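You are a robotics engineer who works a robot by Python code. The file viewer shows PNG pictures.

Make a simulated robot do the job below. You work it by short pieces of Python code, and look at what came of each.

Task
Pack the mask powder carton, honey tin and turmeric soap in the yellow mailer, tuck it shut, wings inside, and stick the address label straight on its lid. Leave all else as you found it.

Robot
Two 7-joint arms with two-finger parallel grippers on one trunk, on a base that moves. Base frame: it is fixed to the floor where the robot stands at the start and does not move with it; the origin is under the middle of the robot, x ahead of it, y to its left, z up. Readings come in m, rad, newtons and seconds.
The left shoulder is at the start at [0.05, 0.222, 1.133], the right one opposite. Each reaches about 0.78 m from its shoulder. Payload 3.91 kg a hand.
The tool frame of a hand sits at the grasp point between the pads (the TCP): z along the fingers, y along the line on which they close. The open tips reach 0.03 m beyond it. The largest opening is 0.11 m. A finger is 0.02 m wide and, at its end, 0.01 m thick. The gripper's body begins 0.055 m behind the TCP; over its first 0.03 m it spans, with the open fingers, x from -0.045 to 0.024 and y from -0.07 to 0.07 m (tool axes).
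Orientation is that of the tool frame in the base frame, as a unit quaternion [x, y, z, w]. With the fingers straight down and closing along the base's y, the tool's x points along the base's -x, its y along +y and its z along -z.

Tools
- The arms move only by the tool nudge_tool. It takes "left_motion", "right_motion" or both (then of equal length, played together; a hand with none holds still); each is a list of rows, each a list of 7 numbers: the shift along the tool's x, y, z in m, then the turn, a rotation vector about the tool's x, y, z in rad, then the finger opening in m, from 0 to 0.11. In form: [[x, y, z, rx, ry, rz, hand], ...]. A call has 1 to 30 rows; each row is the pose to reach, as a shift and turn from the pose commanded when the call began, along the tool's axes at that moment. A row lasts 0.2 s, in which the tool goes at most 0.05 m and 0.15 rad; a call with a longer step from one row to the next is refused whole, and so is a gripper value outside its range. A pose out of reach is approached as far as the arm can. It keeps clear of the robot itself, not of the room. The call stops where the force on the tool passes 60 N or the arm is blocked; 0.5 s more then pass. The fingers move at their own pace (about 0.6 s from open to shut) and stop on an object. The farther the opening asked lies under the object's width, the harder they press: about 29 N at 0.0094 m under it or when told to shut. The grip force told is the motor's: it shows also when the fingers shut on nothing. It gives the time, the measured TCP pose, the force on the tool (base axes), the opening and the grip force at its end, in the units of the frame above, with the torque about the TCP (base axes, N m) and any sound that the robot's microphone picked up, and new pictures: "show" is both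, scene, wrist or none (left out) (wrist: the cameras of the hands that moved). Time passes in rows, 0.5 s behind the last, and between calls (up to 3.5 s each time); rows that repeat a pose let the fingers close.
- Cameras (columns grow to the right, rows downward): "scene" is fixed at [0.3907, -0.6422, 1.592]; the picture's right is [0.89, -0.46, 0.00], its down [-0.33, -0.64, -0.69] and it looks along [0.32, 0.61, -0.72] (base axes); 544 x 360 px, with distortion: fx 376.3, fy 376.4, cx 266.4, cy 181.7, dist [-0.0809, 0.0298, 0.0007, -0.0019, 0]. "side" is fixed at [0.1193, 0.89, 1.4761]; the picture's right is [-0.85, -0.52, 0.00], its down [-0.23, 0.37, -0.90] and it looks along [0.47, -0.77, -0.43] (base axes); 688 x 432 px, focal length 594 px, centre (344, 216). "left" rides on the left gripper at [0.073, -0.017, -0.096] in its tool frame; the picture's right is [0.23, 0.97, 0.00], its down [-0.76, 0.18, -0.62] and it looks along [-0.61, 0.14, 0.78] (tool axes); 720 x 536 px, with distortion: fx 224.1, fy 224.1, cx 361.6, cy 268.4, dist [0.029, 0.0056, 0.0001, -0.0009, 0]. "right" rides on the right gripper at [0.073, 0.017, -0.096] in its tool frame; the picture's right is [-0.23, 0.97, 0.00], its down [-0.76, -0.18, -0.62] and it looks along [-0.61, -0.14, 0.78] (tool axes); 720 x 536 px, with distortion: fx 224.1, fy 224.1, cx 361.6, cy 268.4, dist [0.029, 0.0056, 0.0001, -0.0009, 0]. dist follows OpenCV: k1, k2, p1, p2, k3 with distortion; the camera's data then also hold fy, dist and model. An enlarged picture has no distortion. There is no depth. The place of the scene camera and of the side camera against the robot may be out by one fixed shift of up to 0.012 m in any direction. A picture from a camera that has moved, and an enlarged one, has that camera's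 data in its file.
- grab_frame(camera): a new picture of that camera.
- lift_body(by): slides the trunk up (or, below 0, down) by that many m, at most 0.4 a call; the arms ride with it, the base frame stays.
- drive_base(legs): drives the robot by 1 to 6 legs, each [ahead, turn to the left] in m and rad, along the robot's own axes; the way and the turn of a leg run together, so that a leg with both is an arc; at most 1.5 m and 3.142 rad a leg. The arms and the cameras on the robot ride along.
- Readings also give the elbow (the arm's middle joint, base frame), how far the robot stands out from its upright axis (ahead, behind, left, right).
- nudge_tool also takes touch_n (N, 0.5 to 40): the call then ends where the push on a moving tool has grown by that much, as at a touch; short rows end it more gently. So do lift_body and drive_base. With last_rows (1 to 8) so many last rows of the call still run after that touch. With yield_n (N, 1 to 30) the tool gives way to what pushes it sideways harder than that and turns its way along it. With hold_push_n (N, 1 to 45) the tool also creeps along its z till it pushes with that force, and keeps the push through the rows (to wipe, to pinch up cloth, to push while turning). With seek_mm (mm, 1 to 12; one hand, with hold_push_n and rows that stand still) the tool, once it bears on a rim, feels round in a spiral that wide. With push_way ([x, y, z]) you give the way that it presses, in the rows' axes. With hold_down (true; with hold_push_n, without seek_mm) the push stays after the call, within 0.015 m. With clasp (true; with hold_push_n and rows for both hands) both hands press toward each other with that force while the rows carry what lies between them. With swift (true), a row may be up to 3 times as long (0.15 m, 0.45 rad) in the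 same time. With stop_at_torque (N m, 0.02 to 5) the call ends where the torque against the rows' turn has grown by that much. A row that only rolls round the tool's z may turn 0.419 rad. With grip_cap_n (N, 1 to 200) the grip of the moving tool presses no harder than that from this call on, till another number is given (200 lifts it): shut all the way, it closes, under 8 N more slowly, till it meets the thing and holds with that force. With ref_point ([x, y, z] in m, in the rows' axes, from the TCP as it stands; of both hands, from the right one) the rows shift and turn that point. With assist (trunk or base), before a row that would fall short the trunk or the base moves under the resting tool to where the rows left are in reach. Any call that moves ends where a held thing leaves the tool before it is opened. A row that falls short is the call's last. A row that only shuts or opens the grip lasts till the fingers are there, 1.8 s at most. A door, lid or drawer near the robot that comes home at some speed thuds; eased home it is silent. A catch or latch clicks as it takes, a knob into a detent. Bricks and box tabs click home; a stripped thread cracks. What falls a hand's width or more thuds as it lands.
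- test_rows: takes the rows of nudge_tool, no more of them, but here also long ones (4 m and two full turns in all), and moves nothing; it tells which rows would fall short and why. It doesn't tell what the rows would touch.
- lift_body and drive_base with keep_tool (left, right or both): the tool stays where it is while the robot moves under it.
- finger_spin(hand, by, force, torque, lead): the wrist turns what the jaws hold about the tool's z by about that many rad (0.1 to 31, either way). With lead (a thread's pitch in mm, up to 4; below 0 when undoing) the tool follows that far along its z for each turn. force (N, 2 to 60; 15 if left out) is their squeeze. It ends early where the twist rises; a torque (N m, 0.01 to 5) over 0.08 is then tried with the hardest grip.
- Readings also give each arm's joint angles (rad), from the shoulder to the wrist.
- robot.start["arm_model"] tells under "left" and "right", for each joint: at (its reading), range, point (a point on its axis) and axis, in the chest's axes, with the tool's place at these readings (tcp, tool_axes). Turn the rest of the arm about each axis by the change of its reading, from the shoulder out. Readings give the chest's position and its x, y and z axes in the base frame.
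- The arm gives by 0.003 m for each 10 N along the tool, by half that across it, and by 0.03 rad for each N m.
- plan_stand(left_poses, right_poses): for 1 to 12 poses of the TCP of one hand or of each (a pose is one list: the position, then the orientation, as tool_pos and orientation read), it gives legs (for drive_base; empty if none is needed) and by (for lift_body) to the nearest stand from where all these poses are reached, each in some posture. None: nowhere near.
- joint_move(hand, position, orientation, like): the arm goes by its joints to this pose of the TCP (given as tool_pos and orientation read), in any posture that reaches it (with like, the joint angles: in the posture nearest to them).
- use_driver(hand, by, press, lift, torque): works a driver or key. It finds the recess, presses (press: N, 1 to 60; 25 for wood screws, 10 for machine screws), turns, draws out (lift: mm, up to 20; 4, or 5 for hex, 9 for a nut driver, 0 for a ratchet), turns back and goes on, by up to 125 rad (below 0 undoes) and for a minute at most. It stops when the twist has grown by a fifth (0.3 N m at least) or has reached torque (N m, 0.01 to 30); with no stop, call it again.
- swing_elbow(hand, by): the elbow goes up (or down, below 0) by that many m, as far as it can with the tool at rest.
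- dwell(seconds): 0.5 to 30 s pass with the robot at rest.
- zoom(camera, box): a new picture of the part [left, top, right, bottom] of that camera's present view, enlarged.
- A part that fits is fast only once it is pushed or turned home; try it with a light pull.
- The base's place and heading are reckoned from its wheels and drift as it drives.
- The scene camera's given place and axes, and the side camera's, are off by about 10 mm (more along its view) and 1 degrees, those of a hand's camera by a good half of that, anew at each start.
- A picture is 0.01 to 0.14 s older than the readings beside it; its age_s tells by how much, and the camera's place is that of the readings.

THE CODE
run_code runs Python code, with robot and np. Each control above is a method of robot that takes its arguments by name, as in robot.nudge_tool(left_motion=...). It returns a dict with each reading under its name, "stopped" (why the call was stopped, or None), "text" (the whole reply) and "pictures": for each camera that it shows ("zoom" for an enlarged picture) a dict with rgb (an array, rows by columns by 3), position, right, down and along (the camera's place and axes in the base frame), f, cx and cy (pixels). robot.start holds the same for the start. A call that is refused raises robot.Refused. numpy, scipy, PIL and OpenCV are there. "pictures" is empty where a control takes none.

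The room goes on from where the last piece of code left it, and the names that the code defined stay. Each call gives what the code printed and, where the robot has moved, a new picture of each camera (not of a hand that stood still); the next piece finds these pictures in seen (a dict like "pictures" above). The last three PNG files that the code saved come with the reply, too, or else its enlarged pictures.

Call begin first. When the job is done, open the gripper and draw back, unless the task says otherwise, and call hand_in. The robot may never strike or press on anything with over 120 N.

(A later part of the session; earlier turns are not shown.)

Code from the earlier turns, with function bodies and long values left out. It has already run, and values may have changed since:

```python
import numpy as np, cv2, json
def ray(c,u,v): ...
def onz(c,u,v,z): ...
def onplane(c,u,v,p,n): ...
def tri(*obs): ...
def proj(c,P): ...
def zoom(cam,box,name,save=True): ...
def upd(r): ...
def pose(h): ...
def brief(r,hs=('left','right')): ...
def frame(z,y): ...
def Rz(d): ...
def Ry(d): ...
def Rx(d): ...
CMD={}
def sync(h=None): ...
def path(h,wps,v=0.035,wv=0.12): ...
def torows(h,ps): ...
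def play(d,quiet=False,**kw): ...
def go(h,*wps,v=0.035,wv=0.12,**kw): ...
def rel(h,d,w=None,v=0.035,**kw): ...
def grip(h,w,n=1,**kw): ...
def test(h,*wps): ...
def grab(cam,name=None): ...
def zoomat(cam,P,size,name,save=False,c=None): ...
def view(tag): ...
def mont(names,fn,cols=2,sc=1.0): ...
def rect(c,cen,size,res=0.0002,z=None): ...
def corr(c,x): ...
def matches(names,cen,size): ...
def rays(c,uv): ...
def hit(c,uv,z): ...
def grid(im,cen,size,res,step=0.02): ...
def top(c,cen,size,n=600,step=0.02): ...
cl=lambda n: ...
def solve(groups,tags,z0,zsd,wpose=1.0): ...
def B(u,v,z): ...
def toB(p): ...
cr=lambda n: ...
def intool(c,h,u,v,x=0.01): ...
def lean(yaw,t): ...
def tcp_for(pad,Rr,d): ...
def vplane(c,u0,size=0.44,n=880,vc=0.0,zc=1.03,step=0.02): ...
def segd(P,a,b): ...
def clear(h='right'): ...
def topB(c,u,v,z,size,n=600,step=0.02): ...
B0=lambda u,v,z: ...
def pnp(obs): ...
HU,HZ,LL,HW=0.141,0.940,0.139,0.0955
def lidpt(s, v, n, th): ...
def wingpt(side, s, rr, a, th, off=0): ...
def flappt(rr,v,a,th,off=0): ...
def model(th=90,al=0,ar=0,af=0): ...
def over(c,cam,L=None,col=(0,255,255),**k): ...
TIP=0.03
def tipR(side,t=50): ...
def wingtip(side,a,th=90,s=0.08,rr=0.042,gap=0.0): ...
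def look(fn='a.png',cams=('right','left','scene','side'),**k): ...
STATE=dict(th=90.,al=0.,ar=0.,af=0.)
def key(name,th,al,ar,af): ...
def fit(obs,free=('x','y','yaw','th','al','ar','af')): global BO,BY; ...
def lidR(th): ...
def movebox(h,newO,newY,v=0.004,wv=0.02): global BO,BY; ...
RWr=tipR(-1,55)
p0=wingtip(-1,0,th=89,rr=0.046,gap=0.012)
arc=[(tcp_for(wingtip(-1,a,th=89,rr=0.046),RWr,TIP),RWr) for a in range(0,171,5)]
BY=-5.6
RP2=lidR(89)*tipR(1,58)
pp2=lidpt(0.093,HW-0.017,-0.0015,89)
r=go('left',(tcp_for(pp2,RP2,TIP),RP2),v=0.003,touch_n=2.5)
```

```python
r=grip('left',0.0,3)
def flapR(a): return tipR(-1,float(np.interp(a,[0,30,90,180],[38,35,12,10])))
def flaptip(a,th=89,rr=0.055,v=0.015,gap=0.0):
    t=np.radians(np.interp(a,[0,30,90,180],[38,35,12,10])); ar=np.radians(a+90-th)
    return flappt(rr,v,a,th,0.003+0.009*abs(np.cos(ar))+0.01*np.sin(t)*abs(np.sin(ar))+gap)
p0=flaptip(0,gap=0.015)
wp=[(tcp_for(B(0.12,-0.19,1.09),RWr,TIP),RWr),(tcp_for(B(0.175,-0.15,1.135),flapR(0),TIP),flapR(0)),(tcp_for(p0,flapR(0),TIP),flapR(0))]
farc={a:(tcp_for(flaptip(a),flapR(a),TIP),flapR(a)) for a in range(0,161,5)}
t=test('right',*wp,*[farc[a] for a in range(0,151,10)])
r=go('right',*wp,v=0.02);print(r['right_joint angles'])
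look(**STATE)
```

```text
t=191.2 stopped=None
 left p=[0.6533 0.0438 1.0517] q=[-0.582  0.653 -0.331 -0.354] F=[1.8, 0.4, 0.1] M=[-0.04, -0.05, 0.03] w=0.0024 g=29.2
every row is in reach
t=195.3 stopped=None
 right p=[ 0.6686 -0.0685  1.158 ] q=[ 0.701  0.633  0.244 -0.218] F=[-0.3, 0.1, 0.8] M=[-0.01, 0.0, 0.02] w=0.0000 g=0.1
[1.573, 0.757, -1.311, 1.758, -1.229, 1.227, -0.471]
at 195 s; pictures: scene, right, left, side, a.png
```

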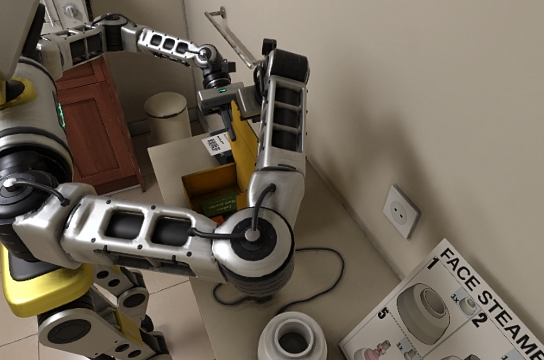

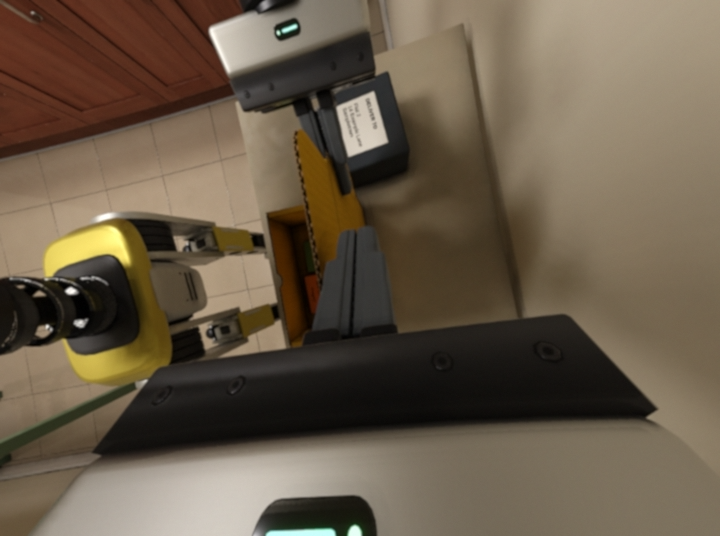

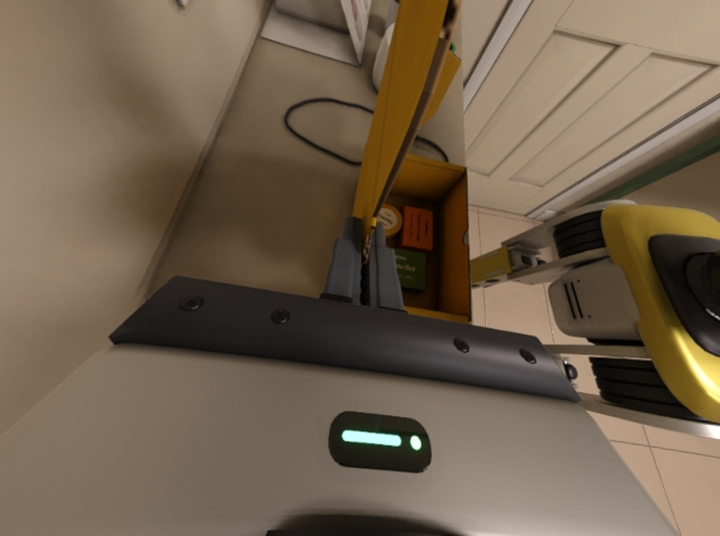

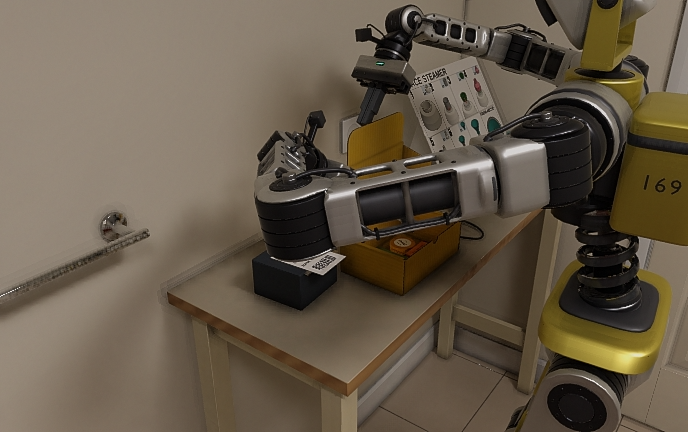

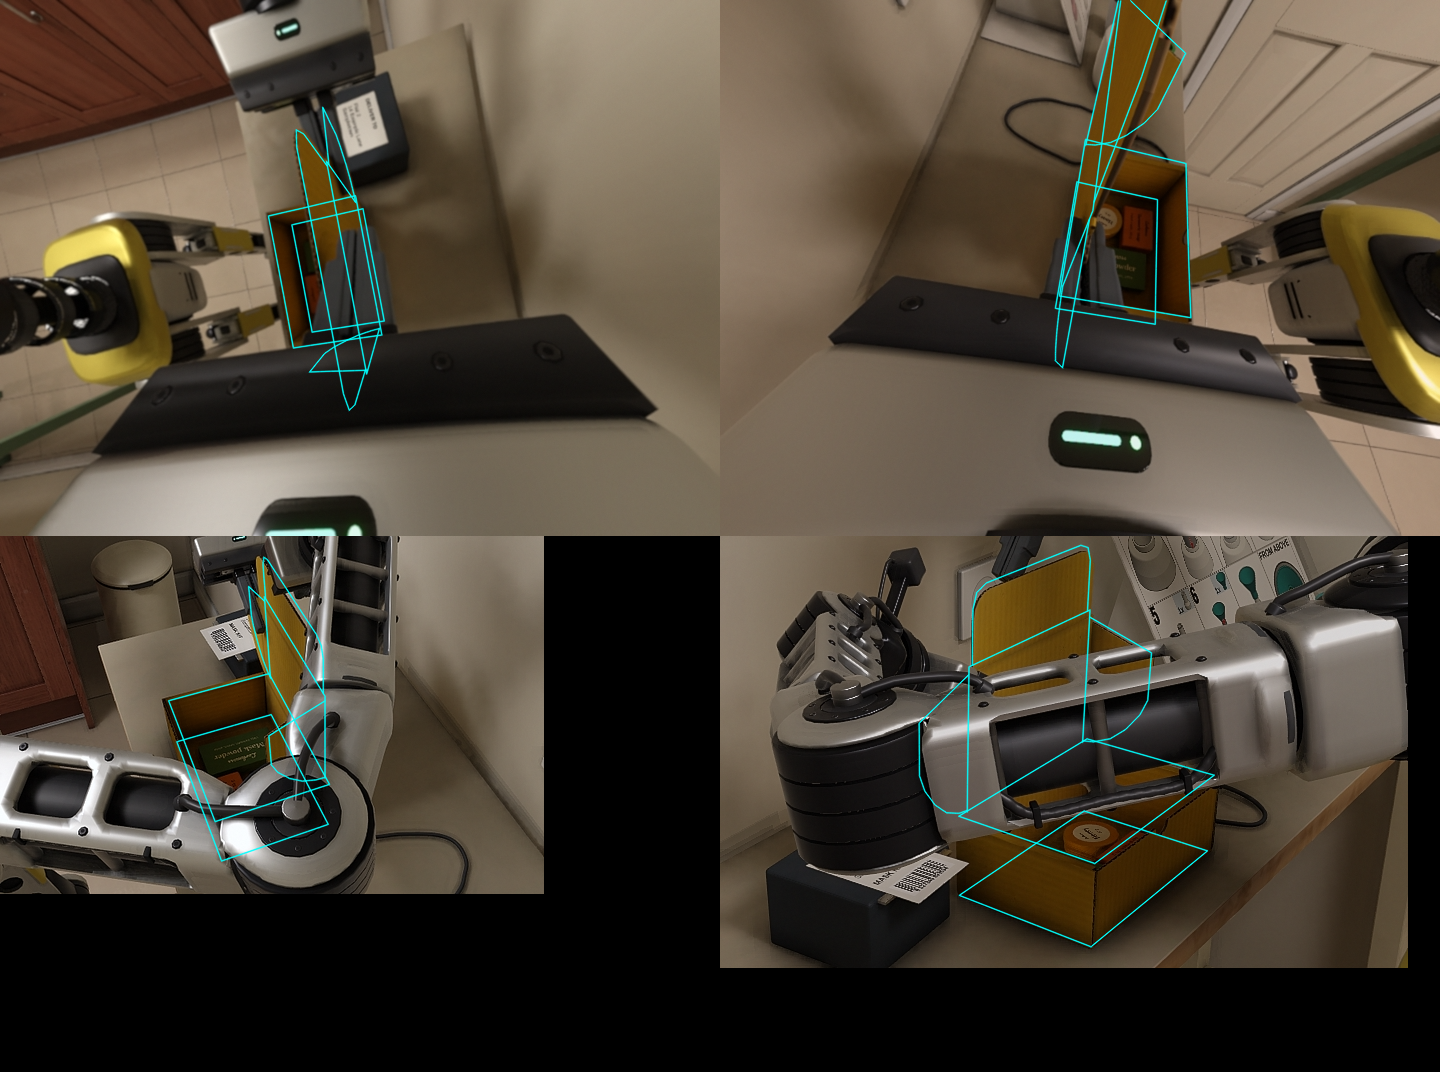

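```python
BO=np.array([0.5045,-0.0475,0]);BY=-6.0
farc={a:(tcp_for(flaptip(a,v=0.0),flapR(a),TIP),flapR(a)) for a in range(0,161,5)}
r=go('right',*[farc[a] for a in range(0,76,5)],v=0.006,wv=0.05);brief(r,['left'])
STATE.update(af=75);look(**STATE)
```

```text
t=199.6 stopped=None
 right p=[ 0.5881 -0.0669  1.1306] q=[ 0.736  0.659  0.119 -0.1  ] F=[4.5, 0.4, 2.4] M=[0.02, -0.1, 0.0] w=0.0000 g=0.0
t=199.6 stopped=None
 left p=[0.6519 0.0417 1.0502] q=[-0.573  0.661 -0.329 -0.356] F=[-4.7, -1.5, -0.1] M=[-0.13, -0.26, -0.52] w=0.0031 g=28.7
at 200 s; pictures: scene, right, side, a.png
```

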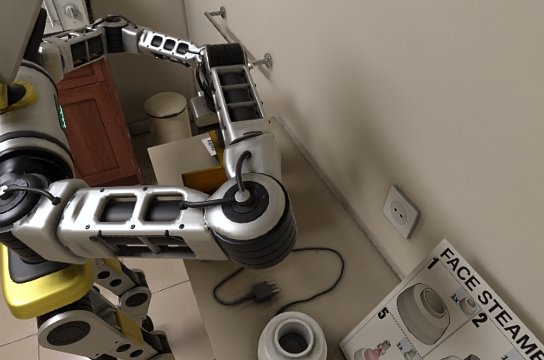

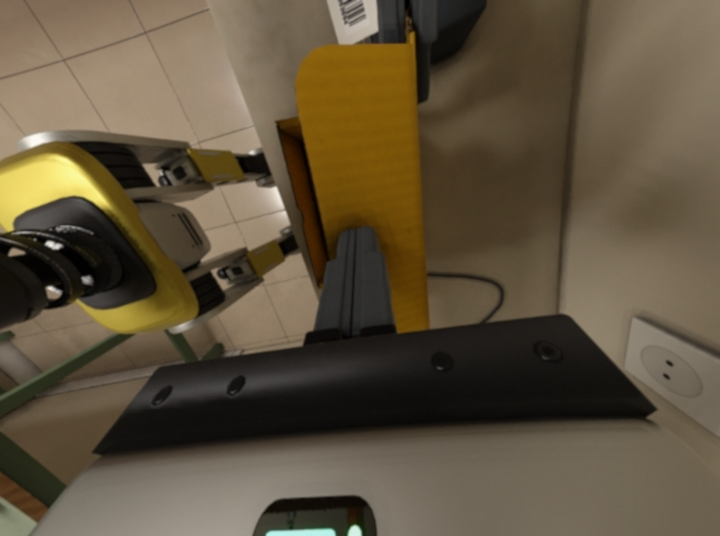

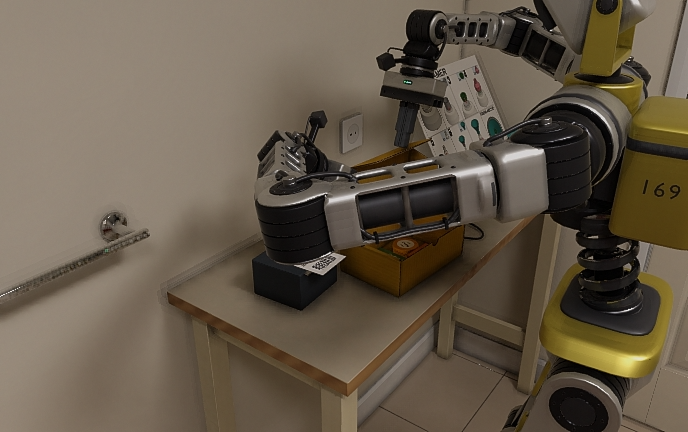

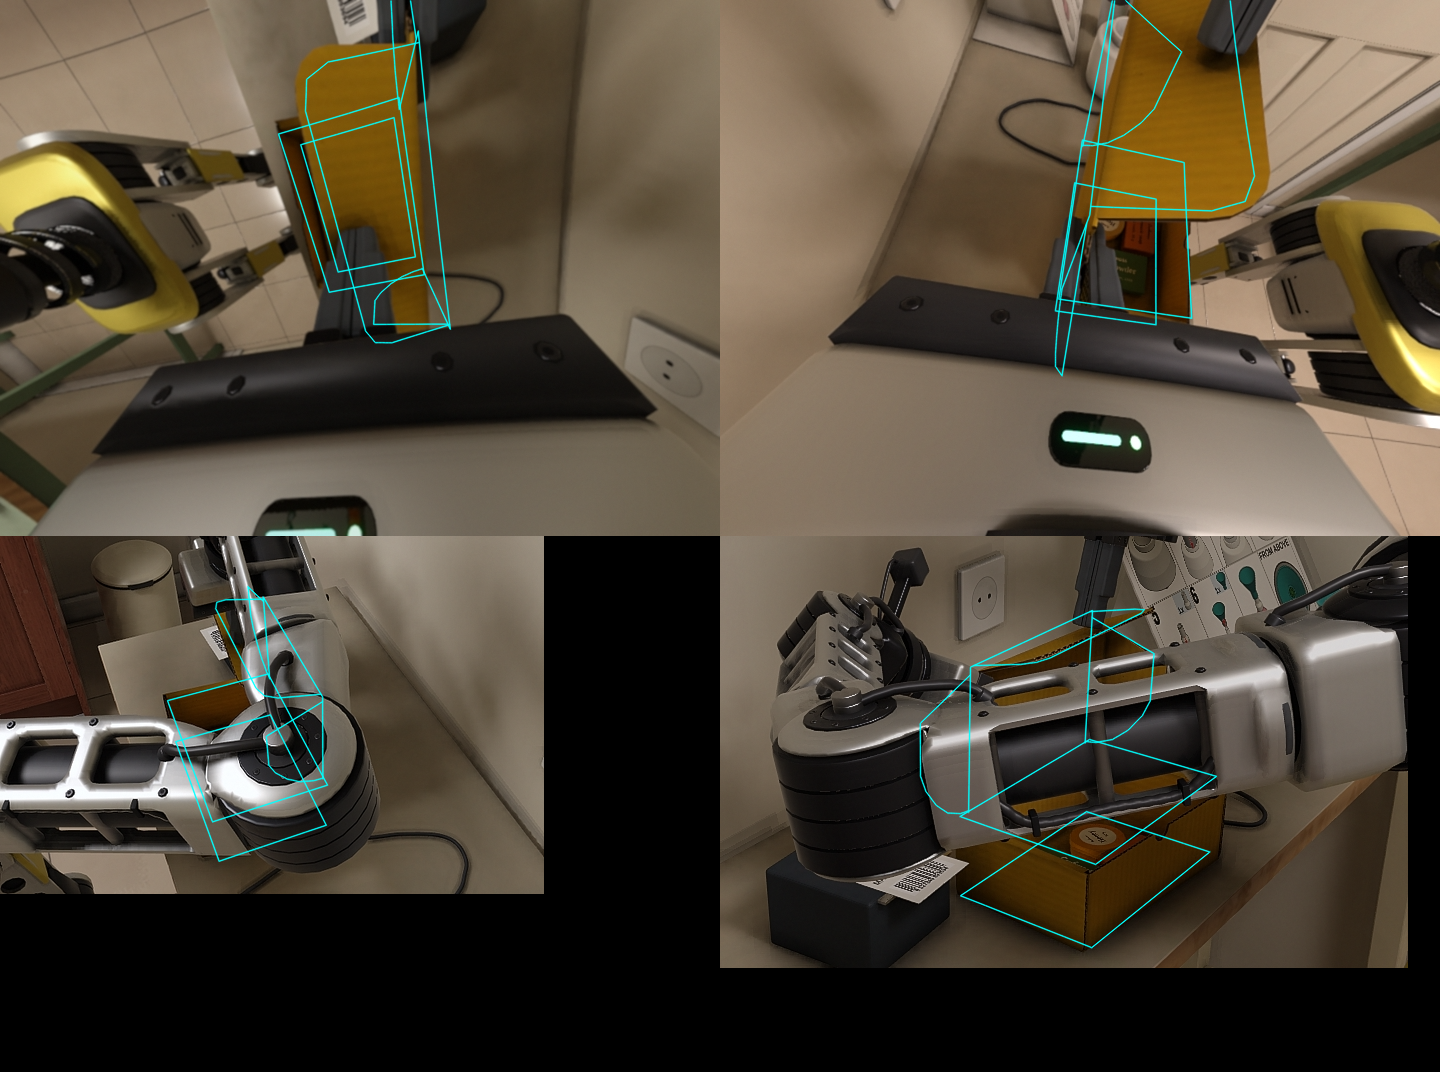

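```python
r=go('right',*[farc[a] for a in range(80,126,5)],v=0.006,wv=0.05);brief(r,['left'])
STATE.update(af=125);look(**STATE)
```

```text
t=202.0 stopped=None
 right p=[ 0.5911 -0.063   1.0872] q=[ 0.742  0.664  0.079 -0.059] F=[1.8, 0.0, 6.9] M=[-0.05, -0.14, 0.0] w=0.0003 g=1.0
t=202.0 stopped=None
 left p=[0.6532 0.0421 1.0506] q=[-0.575  0.659 -0.329 -0.356] F=[-2.1, -1.0, 0.4] M=[-0.1, -0.19, -0.48] w=0.0028 g=28.7
at 202 s; pictures: scene, right, side, a.png
```

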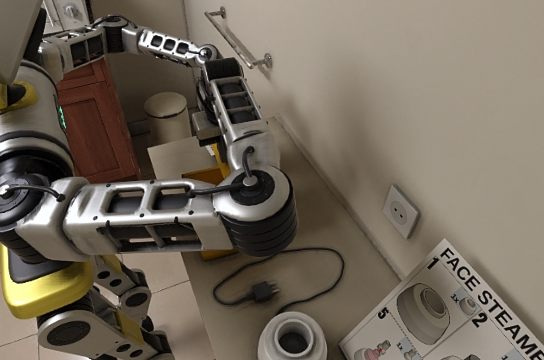

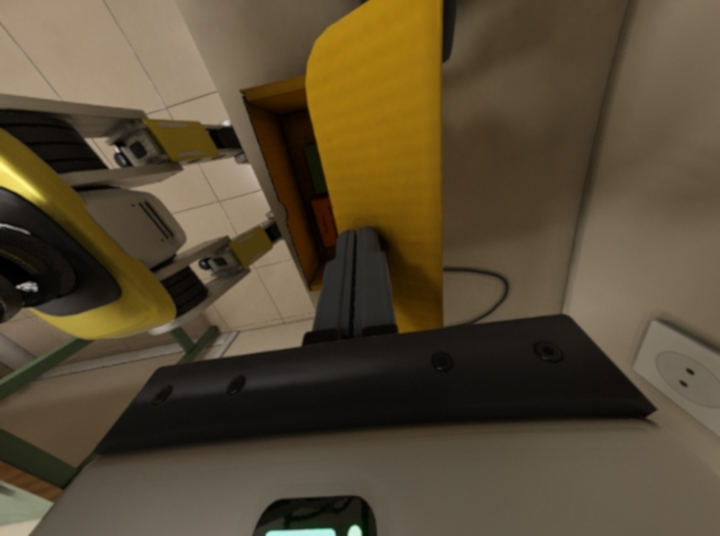

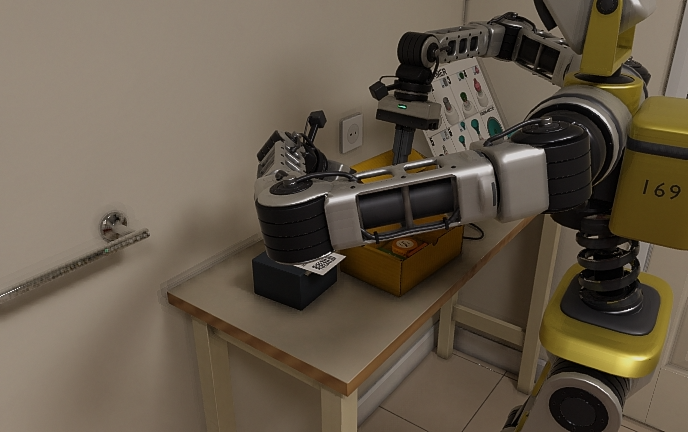

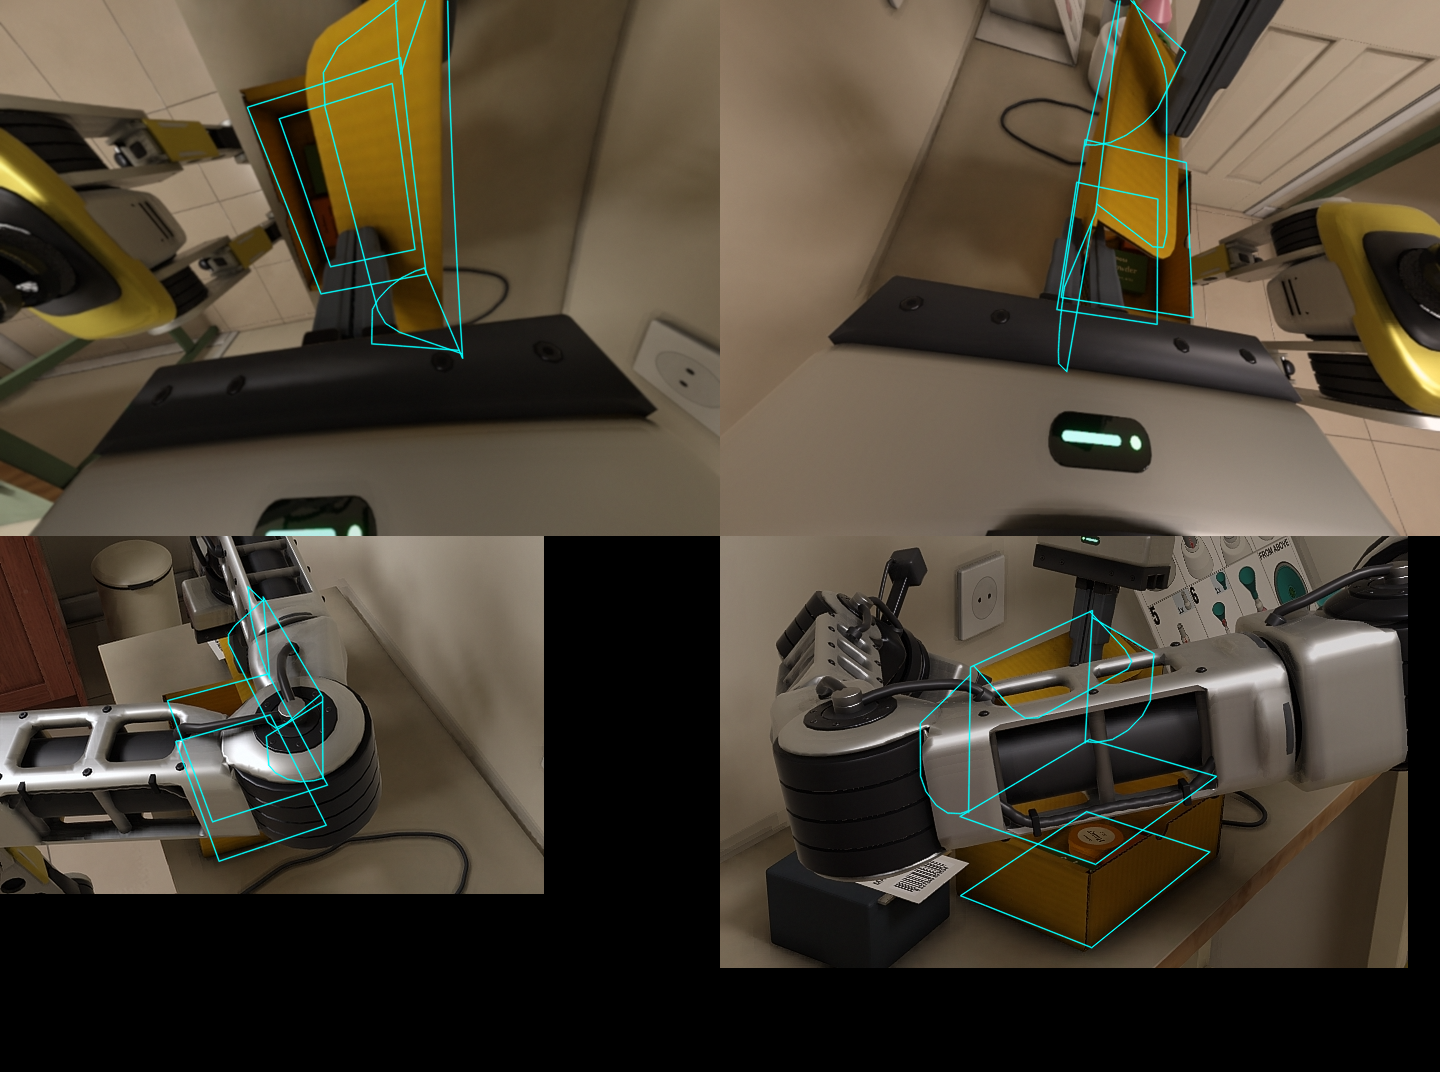

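```python
zoom('left',[330,0,560,300],'b')
r=go('right',*[farc[a] for a in range(120,79,-5)],v=0.008,wv=0.05)
r=go('right',(CMD['right'][0]+[0,0,0.02],None),v=0.008);brief(r,['left'])
robot.dwell(seconds=1)
STATE.update(af=85);look(**STATE)
```

```text
t=204.1 stopped=None
 right p=[ 0.5879 -0.0644  1.1243] q=[ 0.738  0.661  0.104 -0.091] F=[0.1, -0.1, 0.6] M=[-0.02, 0.0, 0.01] w=0.0001 g=0.1
t=205.1 stopped=None
 right p=[ 0.5847 -0.0644  1.1444] q=[ 0.738  0.661  0.104 -0.091] F=[0.2, 0.9, 0.3] M=[0.0, -0.04, 0.02] w=0.0001 g=0.0
t=205.1 stopped=None
 left p=[0.6547 0.0421 1.05  ] q=[-0.582  0.653 -0.329 -0.354] F=[-0.1, 0.9, -0.2] M=[0.03, 0.01, -0.08] w=0.0024 g=28.7
at 206 s; pictures: scene, right, side, b.png, a.png
```

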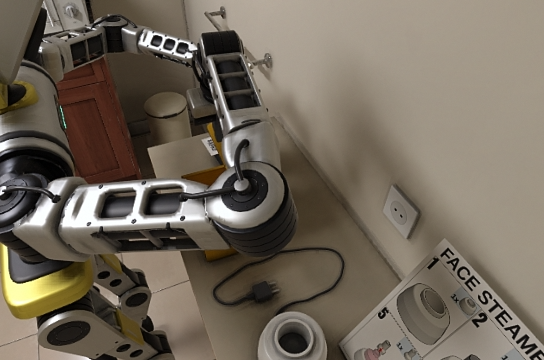

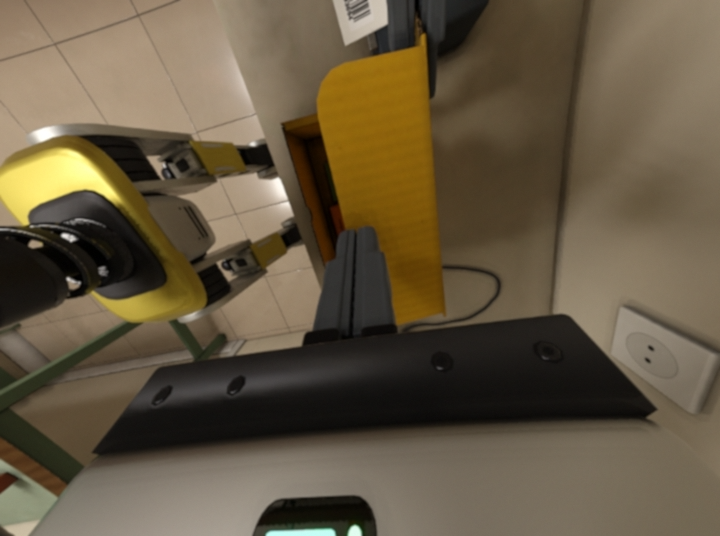

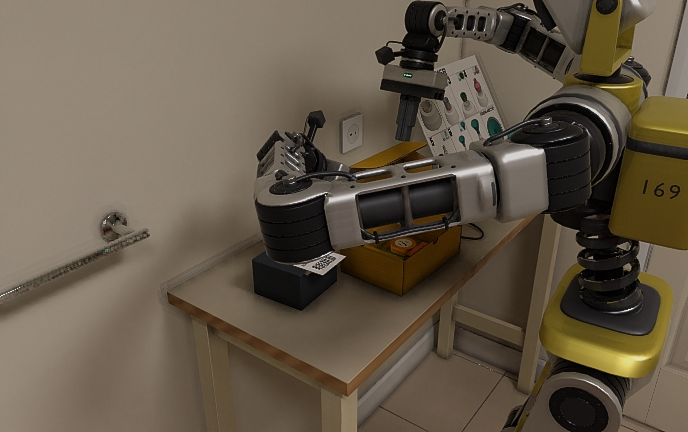

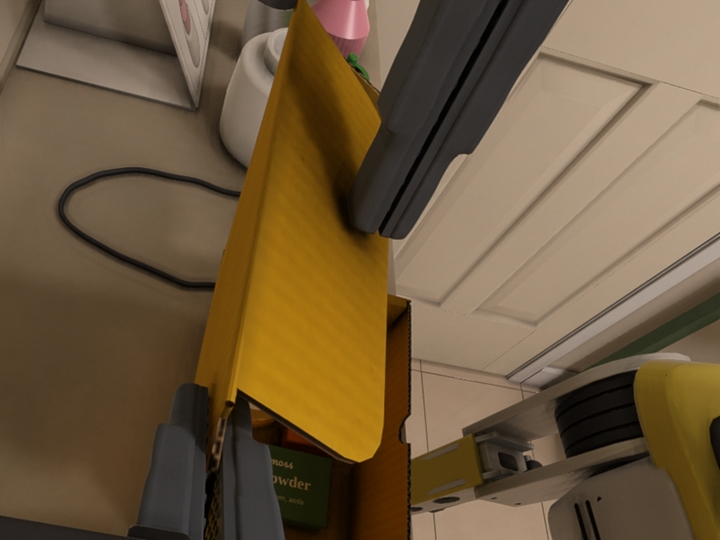

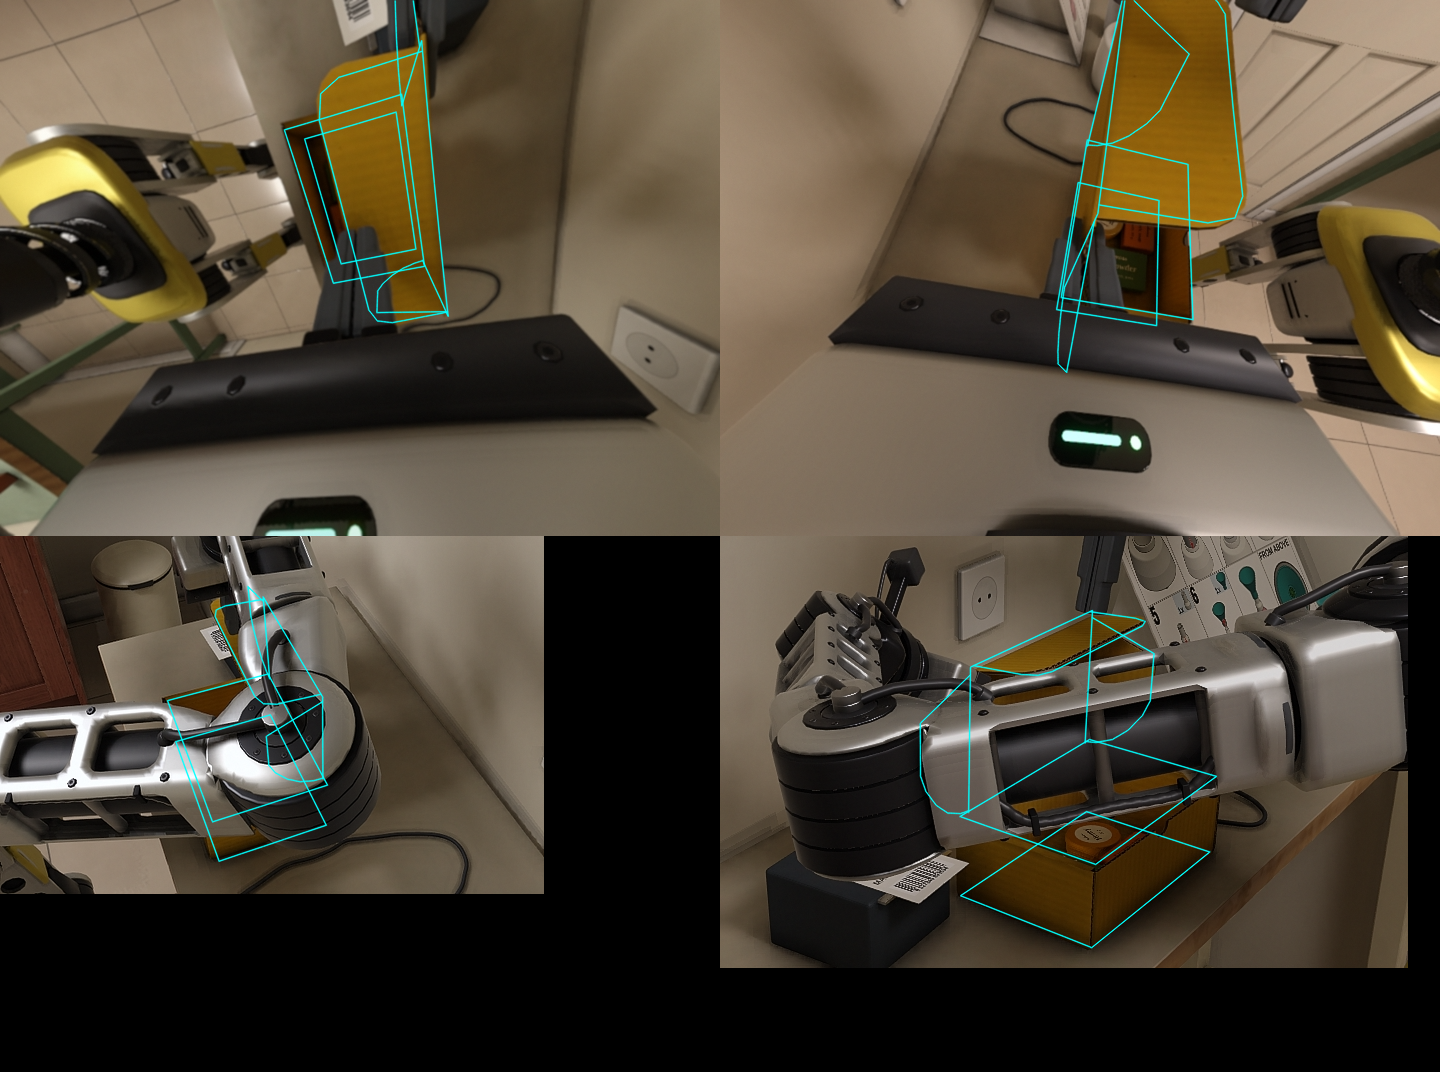

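```python
RG=lidR(89)*tipR(-1,28)
pg=lidpt(LL-0.020,0.028,0.0325,89)
wp=[(tcp_for(pg,RG,0.085),RG,0.098),(tcp_for(pg,RG,TIP),RG,0.098)]
t=test('right',*wp)
r=go('right',(CMD['right'][0]+[0,0,0.005],None,0.098),wp[0],v=0.015)
r=go('right',wp[1],v=0.005,touch_n=3)
STATE.update(af=87);look(**STATE)
```

```text
every row is in reach
t=207.2 stopped=None
 right p=[ 0.6064 -0.0695  1.1334] q=[ 0.722  0.649  0.187 -0.152] F=[0.2, 0.5, -0.4] M=[-0.01, -0.03, 0.01] w=0.0978 g=0.1
t=209.7 stopped=None
 right p=[ 0.6095 -0.0463  1.0862] q=[ 0.722  0.649  0.186 -0.151] F=[-0.2, 0.0, -0.6] M=[0.0, -0.02, -0.02] w=0.0978 g=0.1
at 210 s; pictures: scene, right, side, a.png
```

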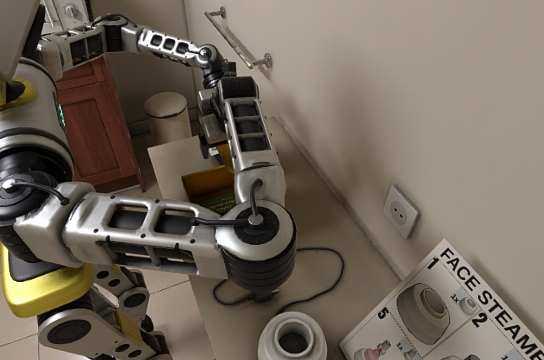

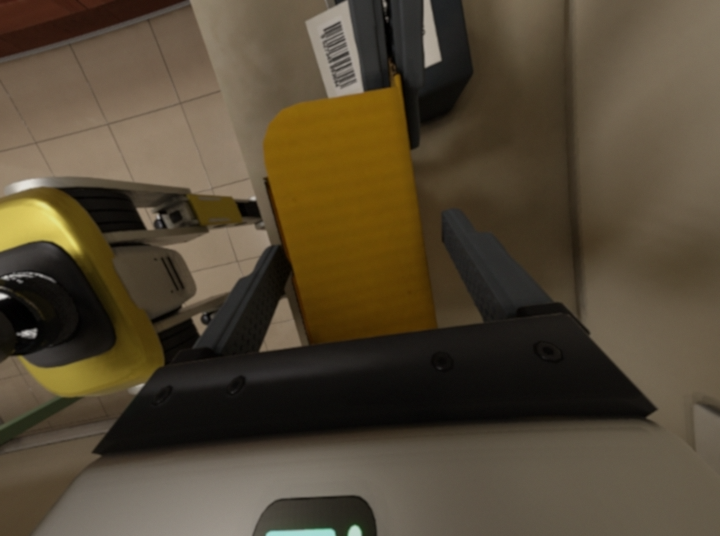

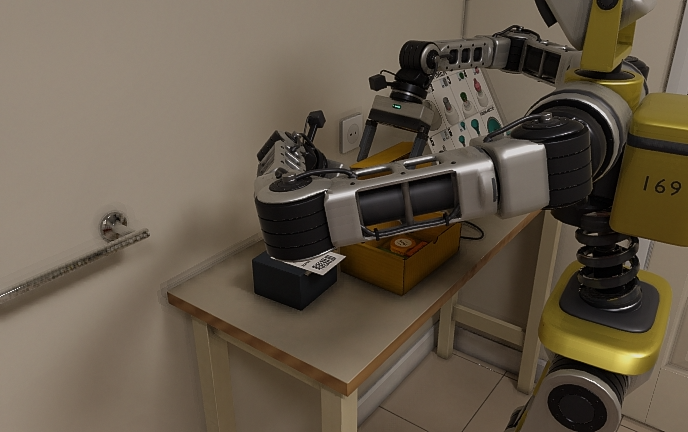

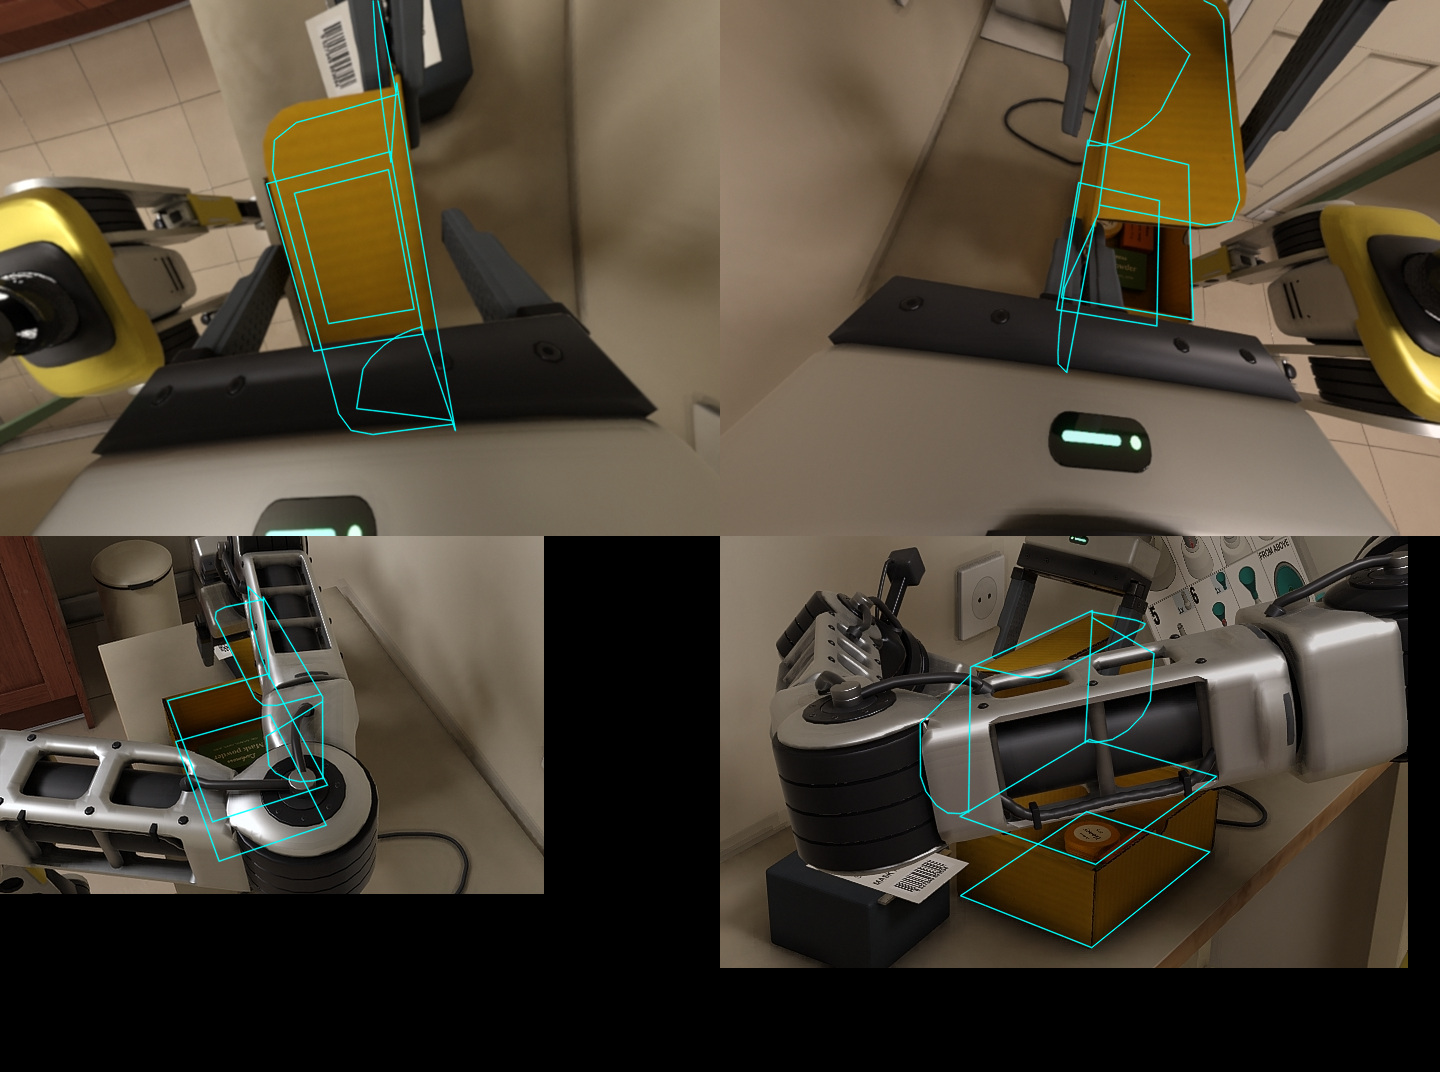

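```python
r=rel('right',Rz(BY).apply([-0.001,0,0]))
r=grip('right',0.05,3,grip_cap_n=22)
r=grip('left',0.025,2)
RWl=tipR(1,58)
r=go('left',(CMD['left'][0]-CMD['left'][1].apply([0,0,0.10]),None),v=0.012)
p0=wingtip(1,0,th=89,s=0.085,rr=0.048,gap=0.012)
r=go('left',(tcp_for(p0,RWl,0.085),RWl,0.0),v=0.01)
r=go('left',(tcp_for(p0,RWl,TIP),RWl,0.0),v=0.01,grip_cap_n=20);brief(r,['right'])
look(**STATE)
```

```text
t=210.3 stopped=None
 right p=[ 0.6089 -0.0441  1.0848] q=[ 0.722  0.649  0.186 -0.151] F=[0.5, -0.2, -0.2] M=[-0.02, -0.01, 0.0] w=0.0978 g=0.1
t=212.1 stopped=None
 right p=[ 0.6095 -0.0449  1.0855] q=[ 0.722  0.649  0.187 -0.15 ] F=[2.5, -0.7, -0.2] M=[-0.11, -0.11, -0.03] w=0.0681 g=20.1
t=212.9 stopped=None
 left p=[0.6552 0.0431 1.0508] q=[-0.583  0.652 -0.33  -0.355] F=[-0.7, -0.4, 0.2] M=[0.03, 0.0, 0.01] w=0.0244 g=0.1
t=215.1 stopped=None
 left p=[0.6626 0.1256 1.1019] q=[-0.584  0.652 -0.33  -0.354] F=[-1.5, -0.5, 0.0] M=[-0.01, 0.02, 0.04] w=0.0244 g=0.0
t=216.6 stopped=None
 left p=[0.6871 0.1508 1.0711] q=[-0.583  0.651 -0.323 -0.362] F=[-0.1, -0.3, -0.4] M=[0.02, 0.01, 0.0] w=0.0002 g=22.3
t=218.2 stopped=None
 left p=[0.6824 0.1044 1.0426] q=[-0.584  0.651 -0.323 -0.361] F=[-0.1, 0.1, 0.5] M=[0.04, -0.03, -0.02] w=0.0002 g=22.5
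t=218.2 stopped=None
 right p=[ 0.6094 -0.0448  1.0857] q=[ 0.722  0.649  0.187 -0.152] F=[1.0, -0.8, 1.1] M=[-0.1, -0.11, 0.06] w=0.0681 g=19.9
at 218 s; pictures: scene, right, left, side, a.png
```

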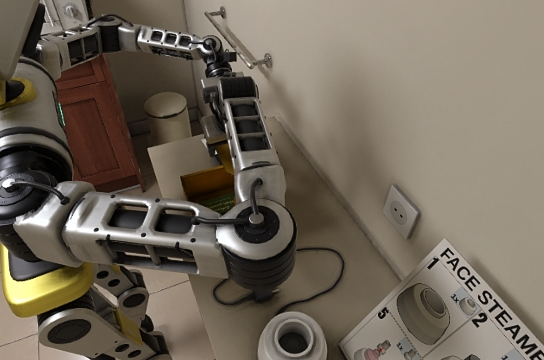

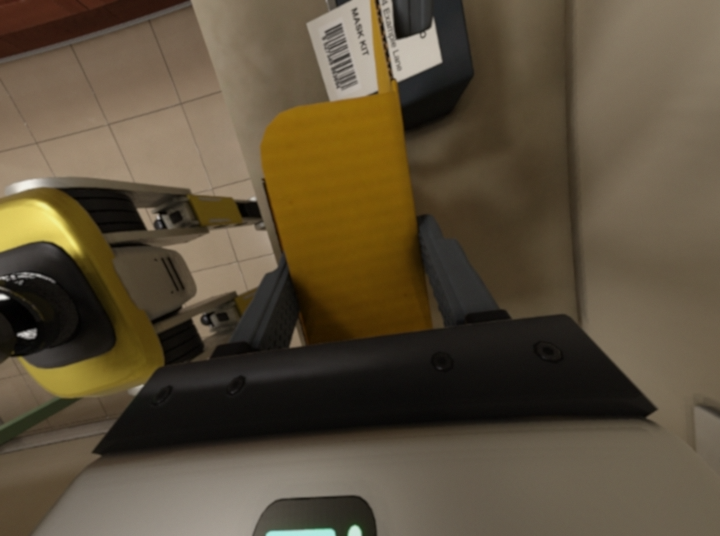

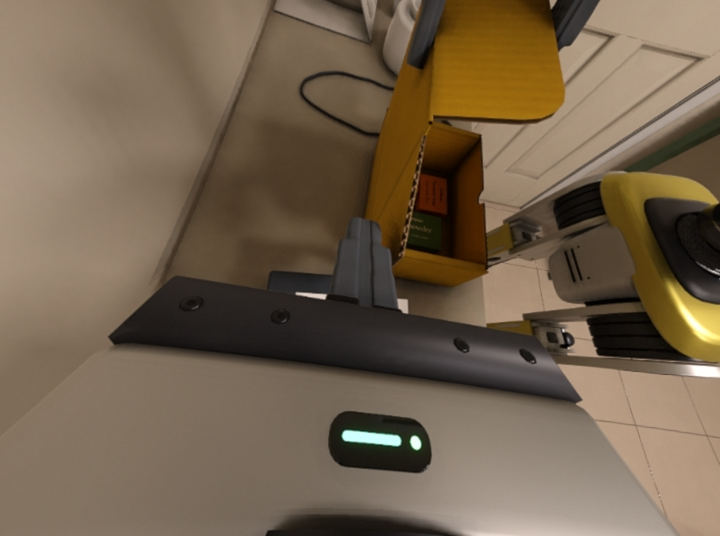

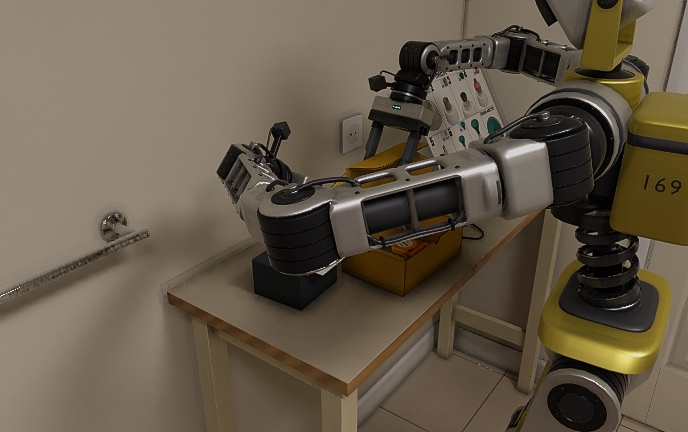

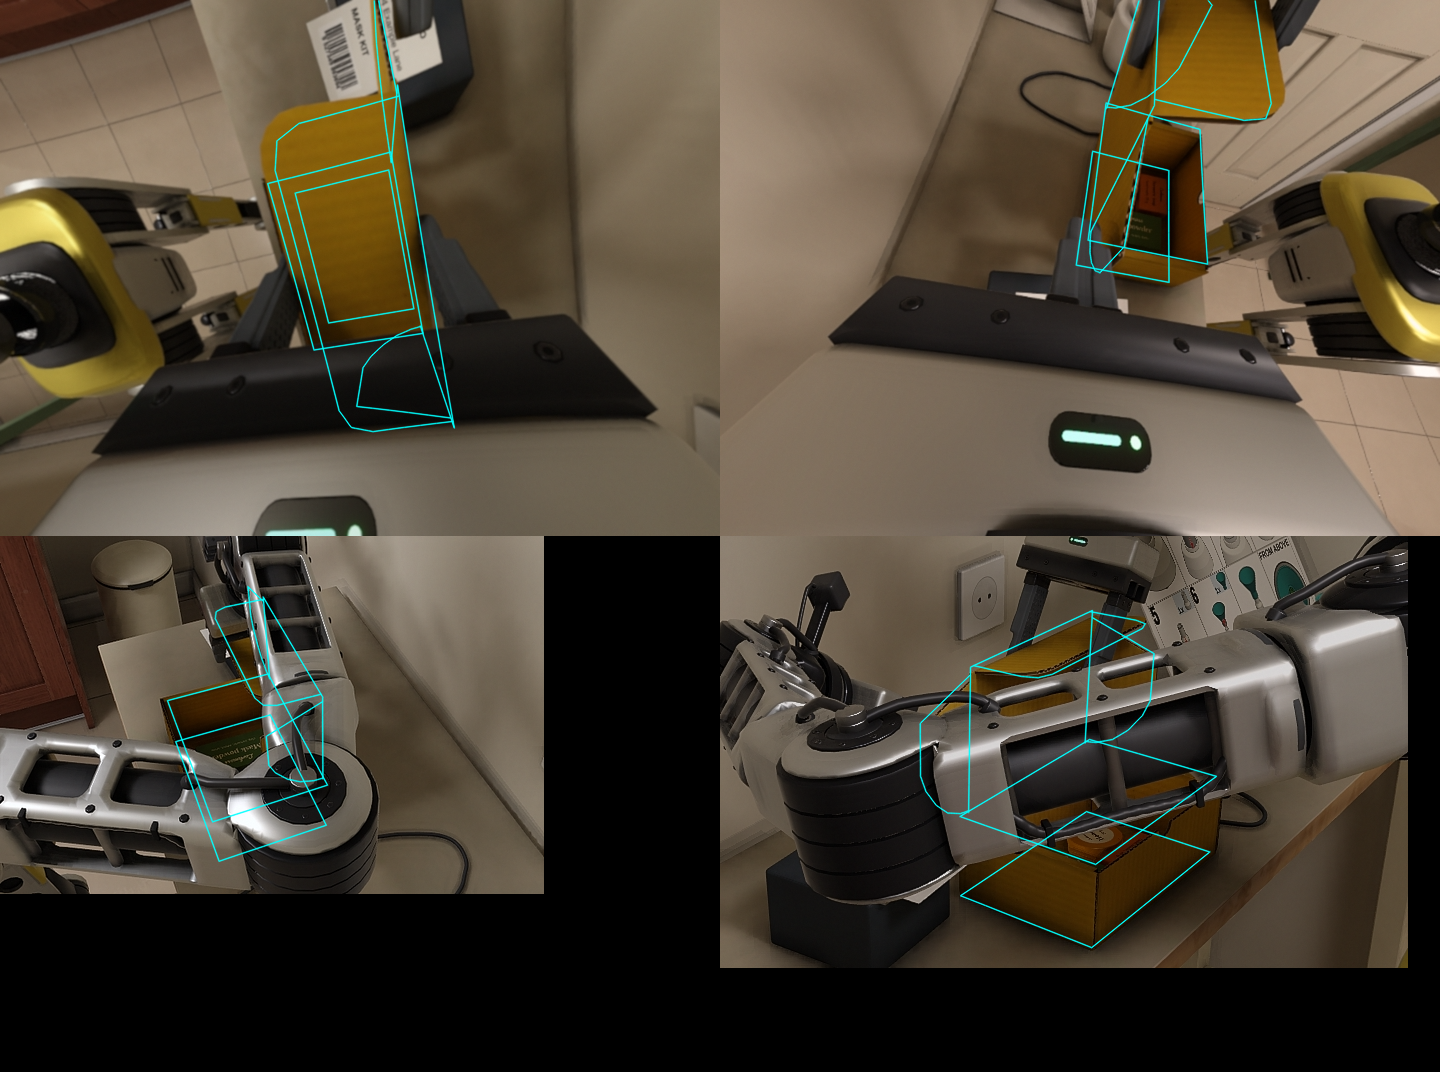

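```python
BO=B(-0.0035,0.003,0)
larc={a:(tcp_for(wingtip(1,a,th=89,s=0.085,rr=0.048),RWl,TIP),RWl) for a in range(0,171,5)}
r=go('left',*[larc[a] for a in range(0,71,10)],v=0.004);brief(r,['right'])
STATE.update(al=70);look(**STATE)
```

```text
t=223.2 stopped=None
 left p=[0.615  0.0934 1.0425] q=[-0.585  0.65  -0.325 -0.361] F=[3.0, 0.7, -0.2] M=[0.01, -0.02, 0.05] w=0.0002 g=23.3
t=223.2 stopped=None
 right p=[ 0.6084 -0.0439  1.0856] q=[ 0.718  0.653  0.185 -0.154] F=[-2.4, -0.2, 0.6] M=[-0.09, 0.03, 0.32] w=0.0676 g=19.7
at 223 s; pictures: scene, left, side, a.png
```

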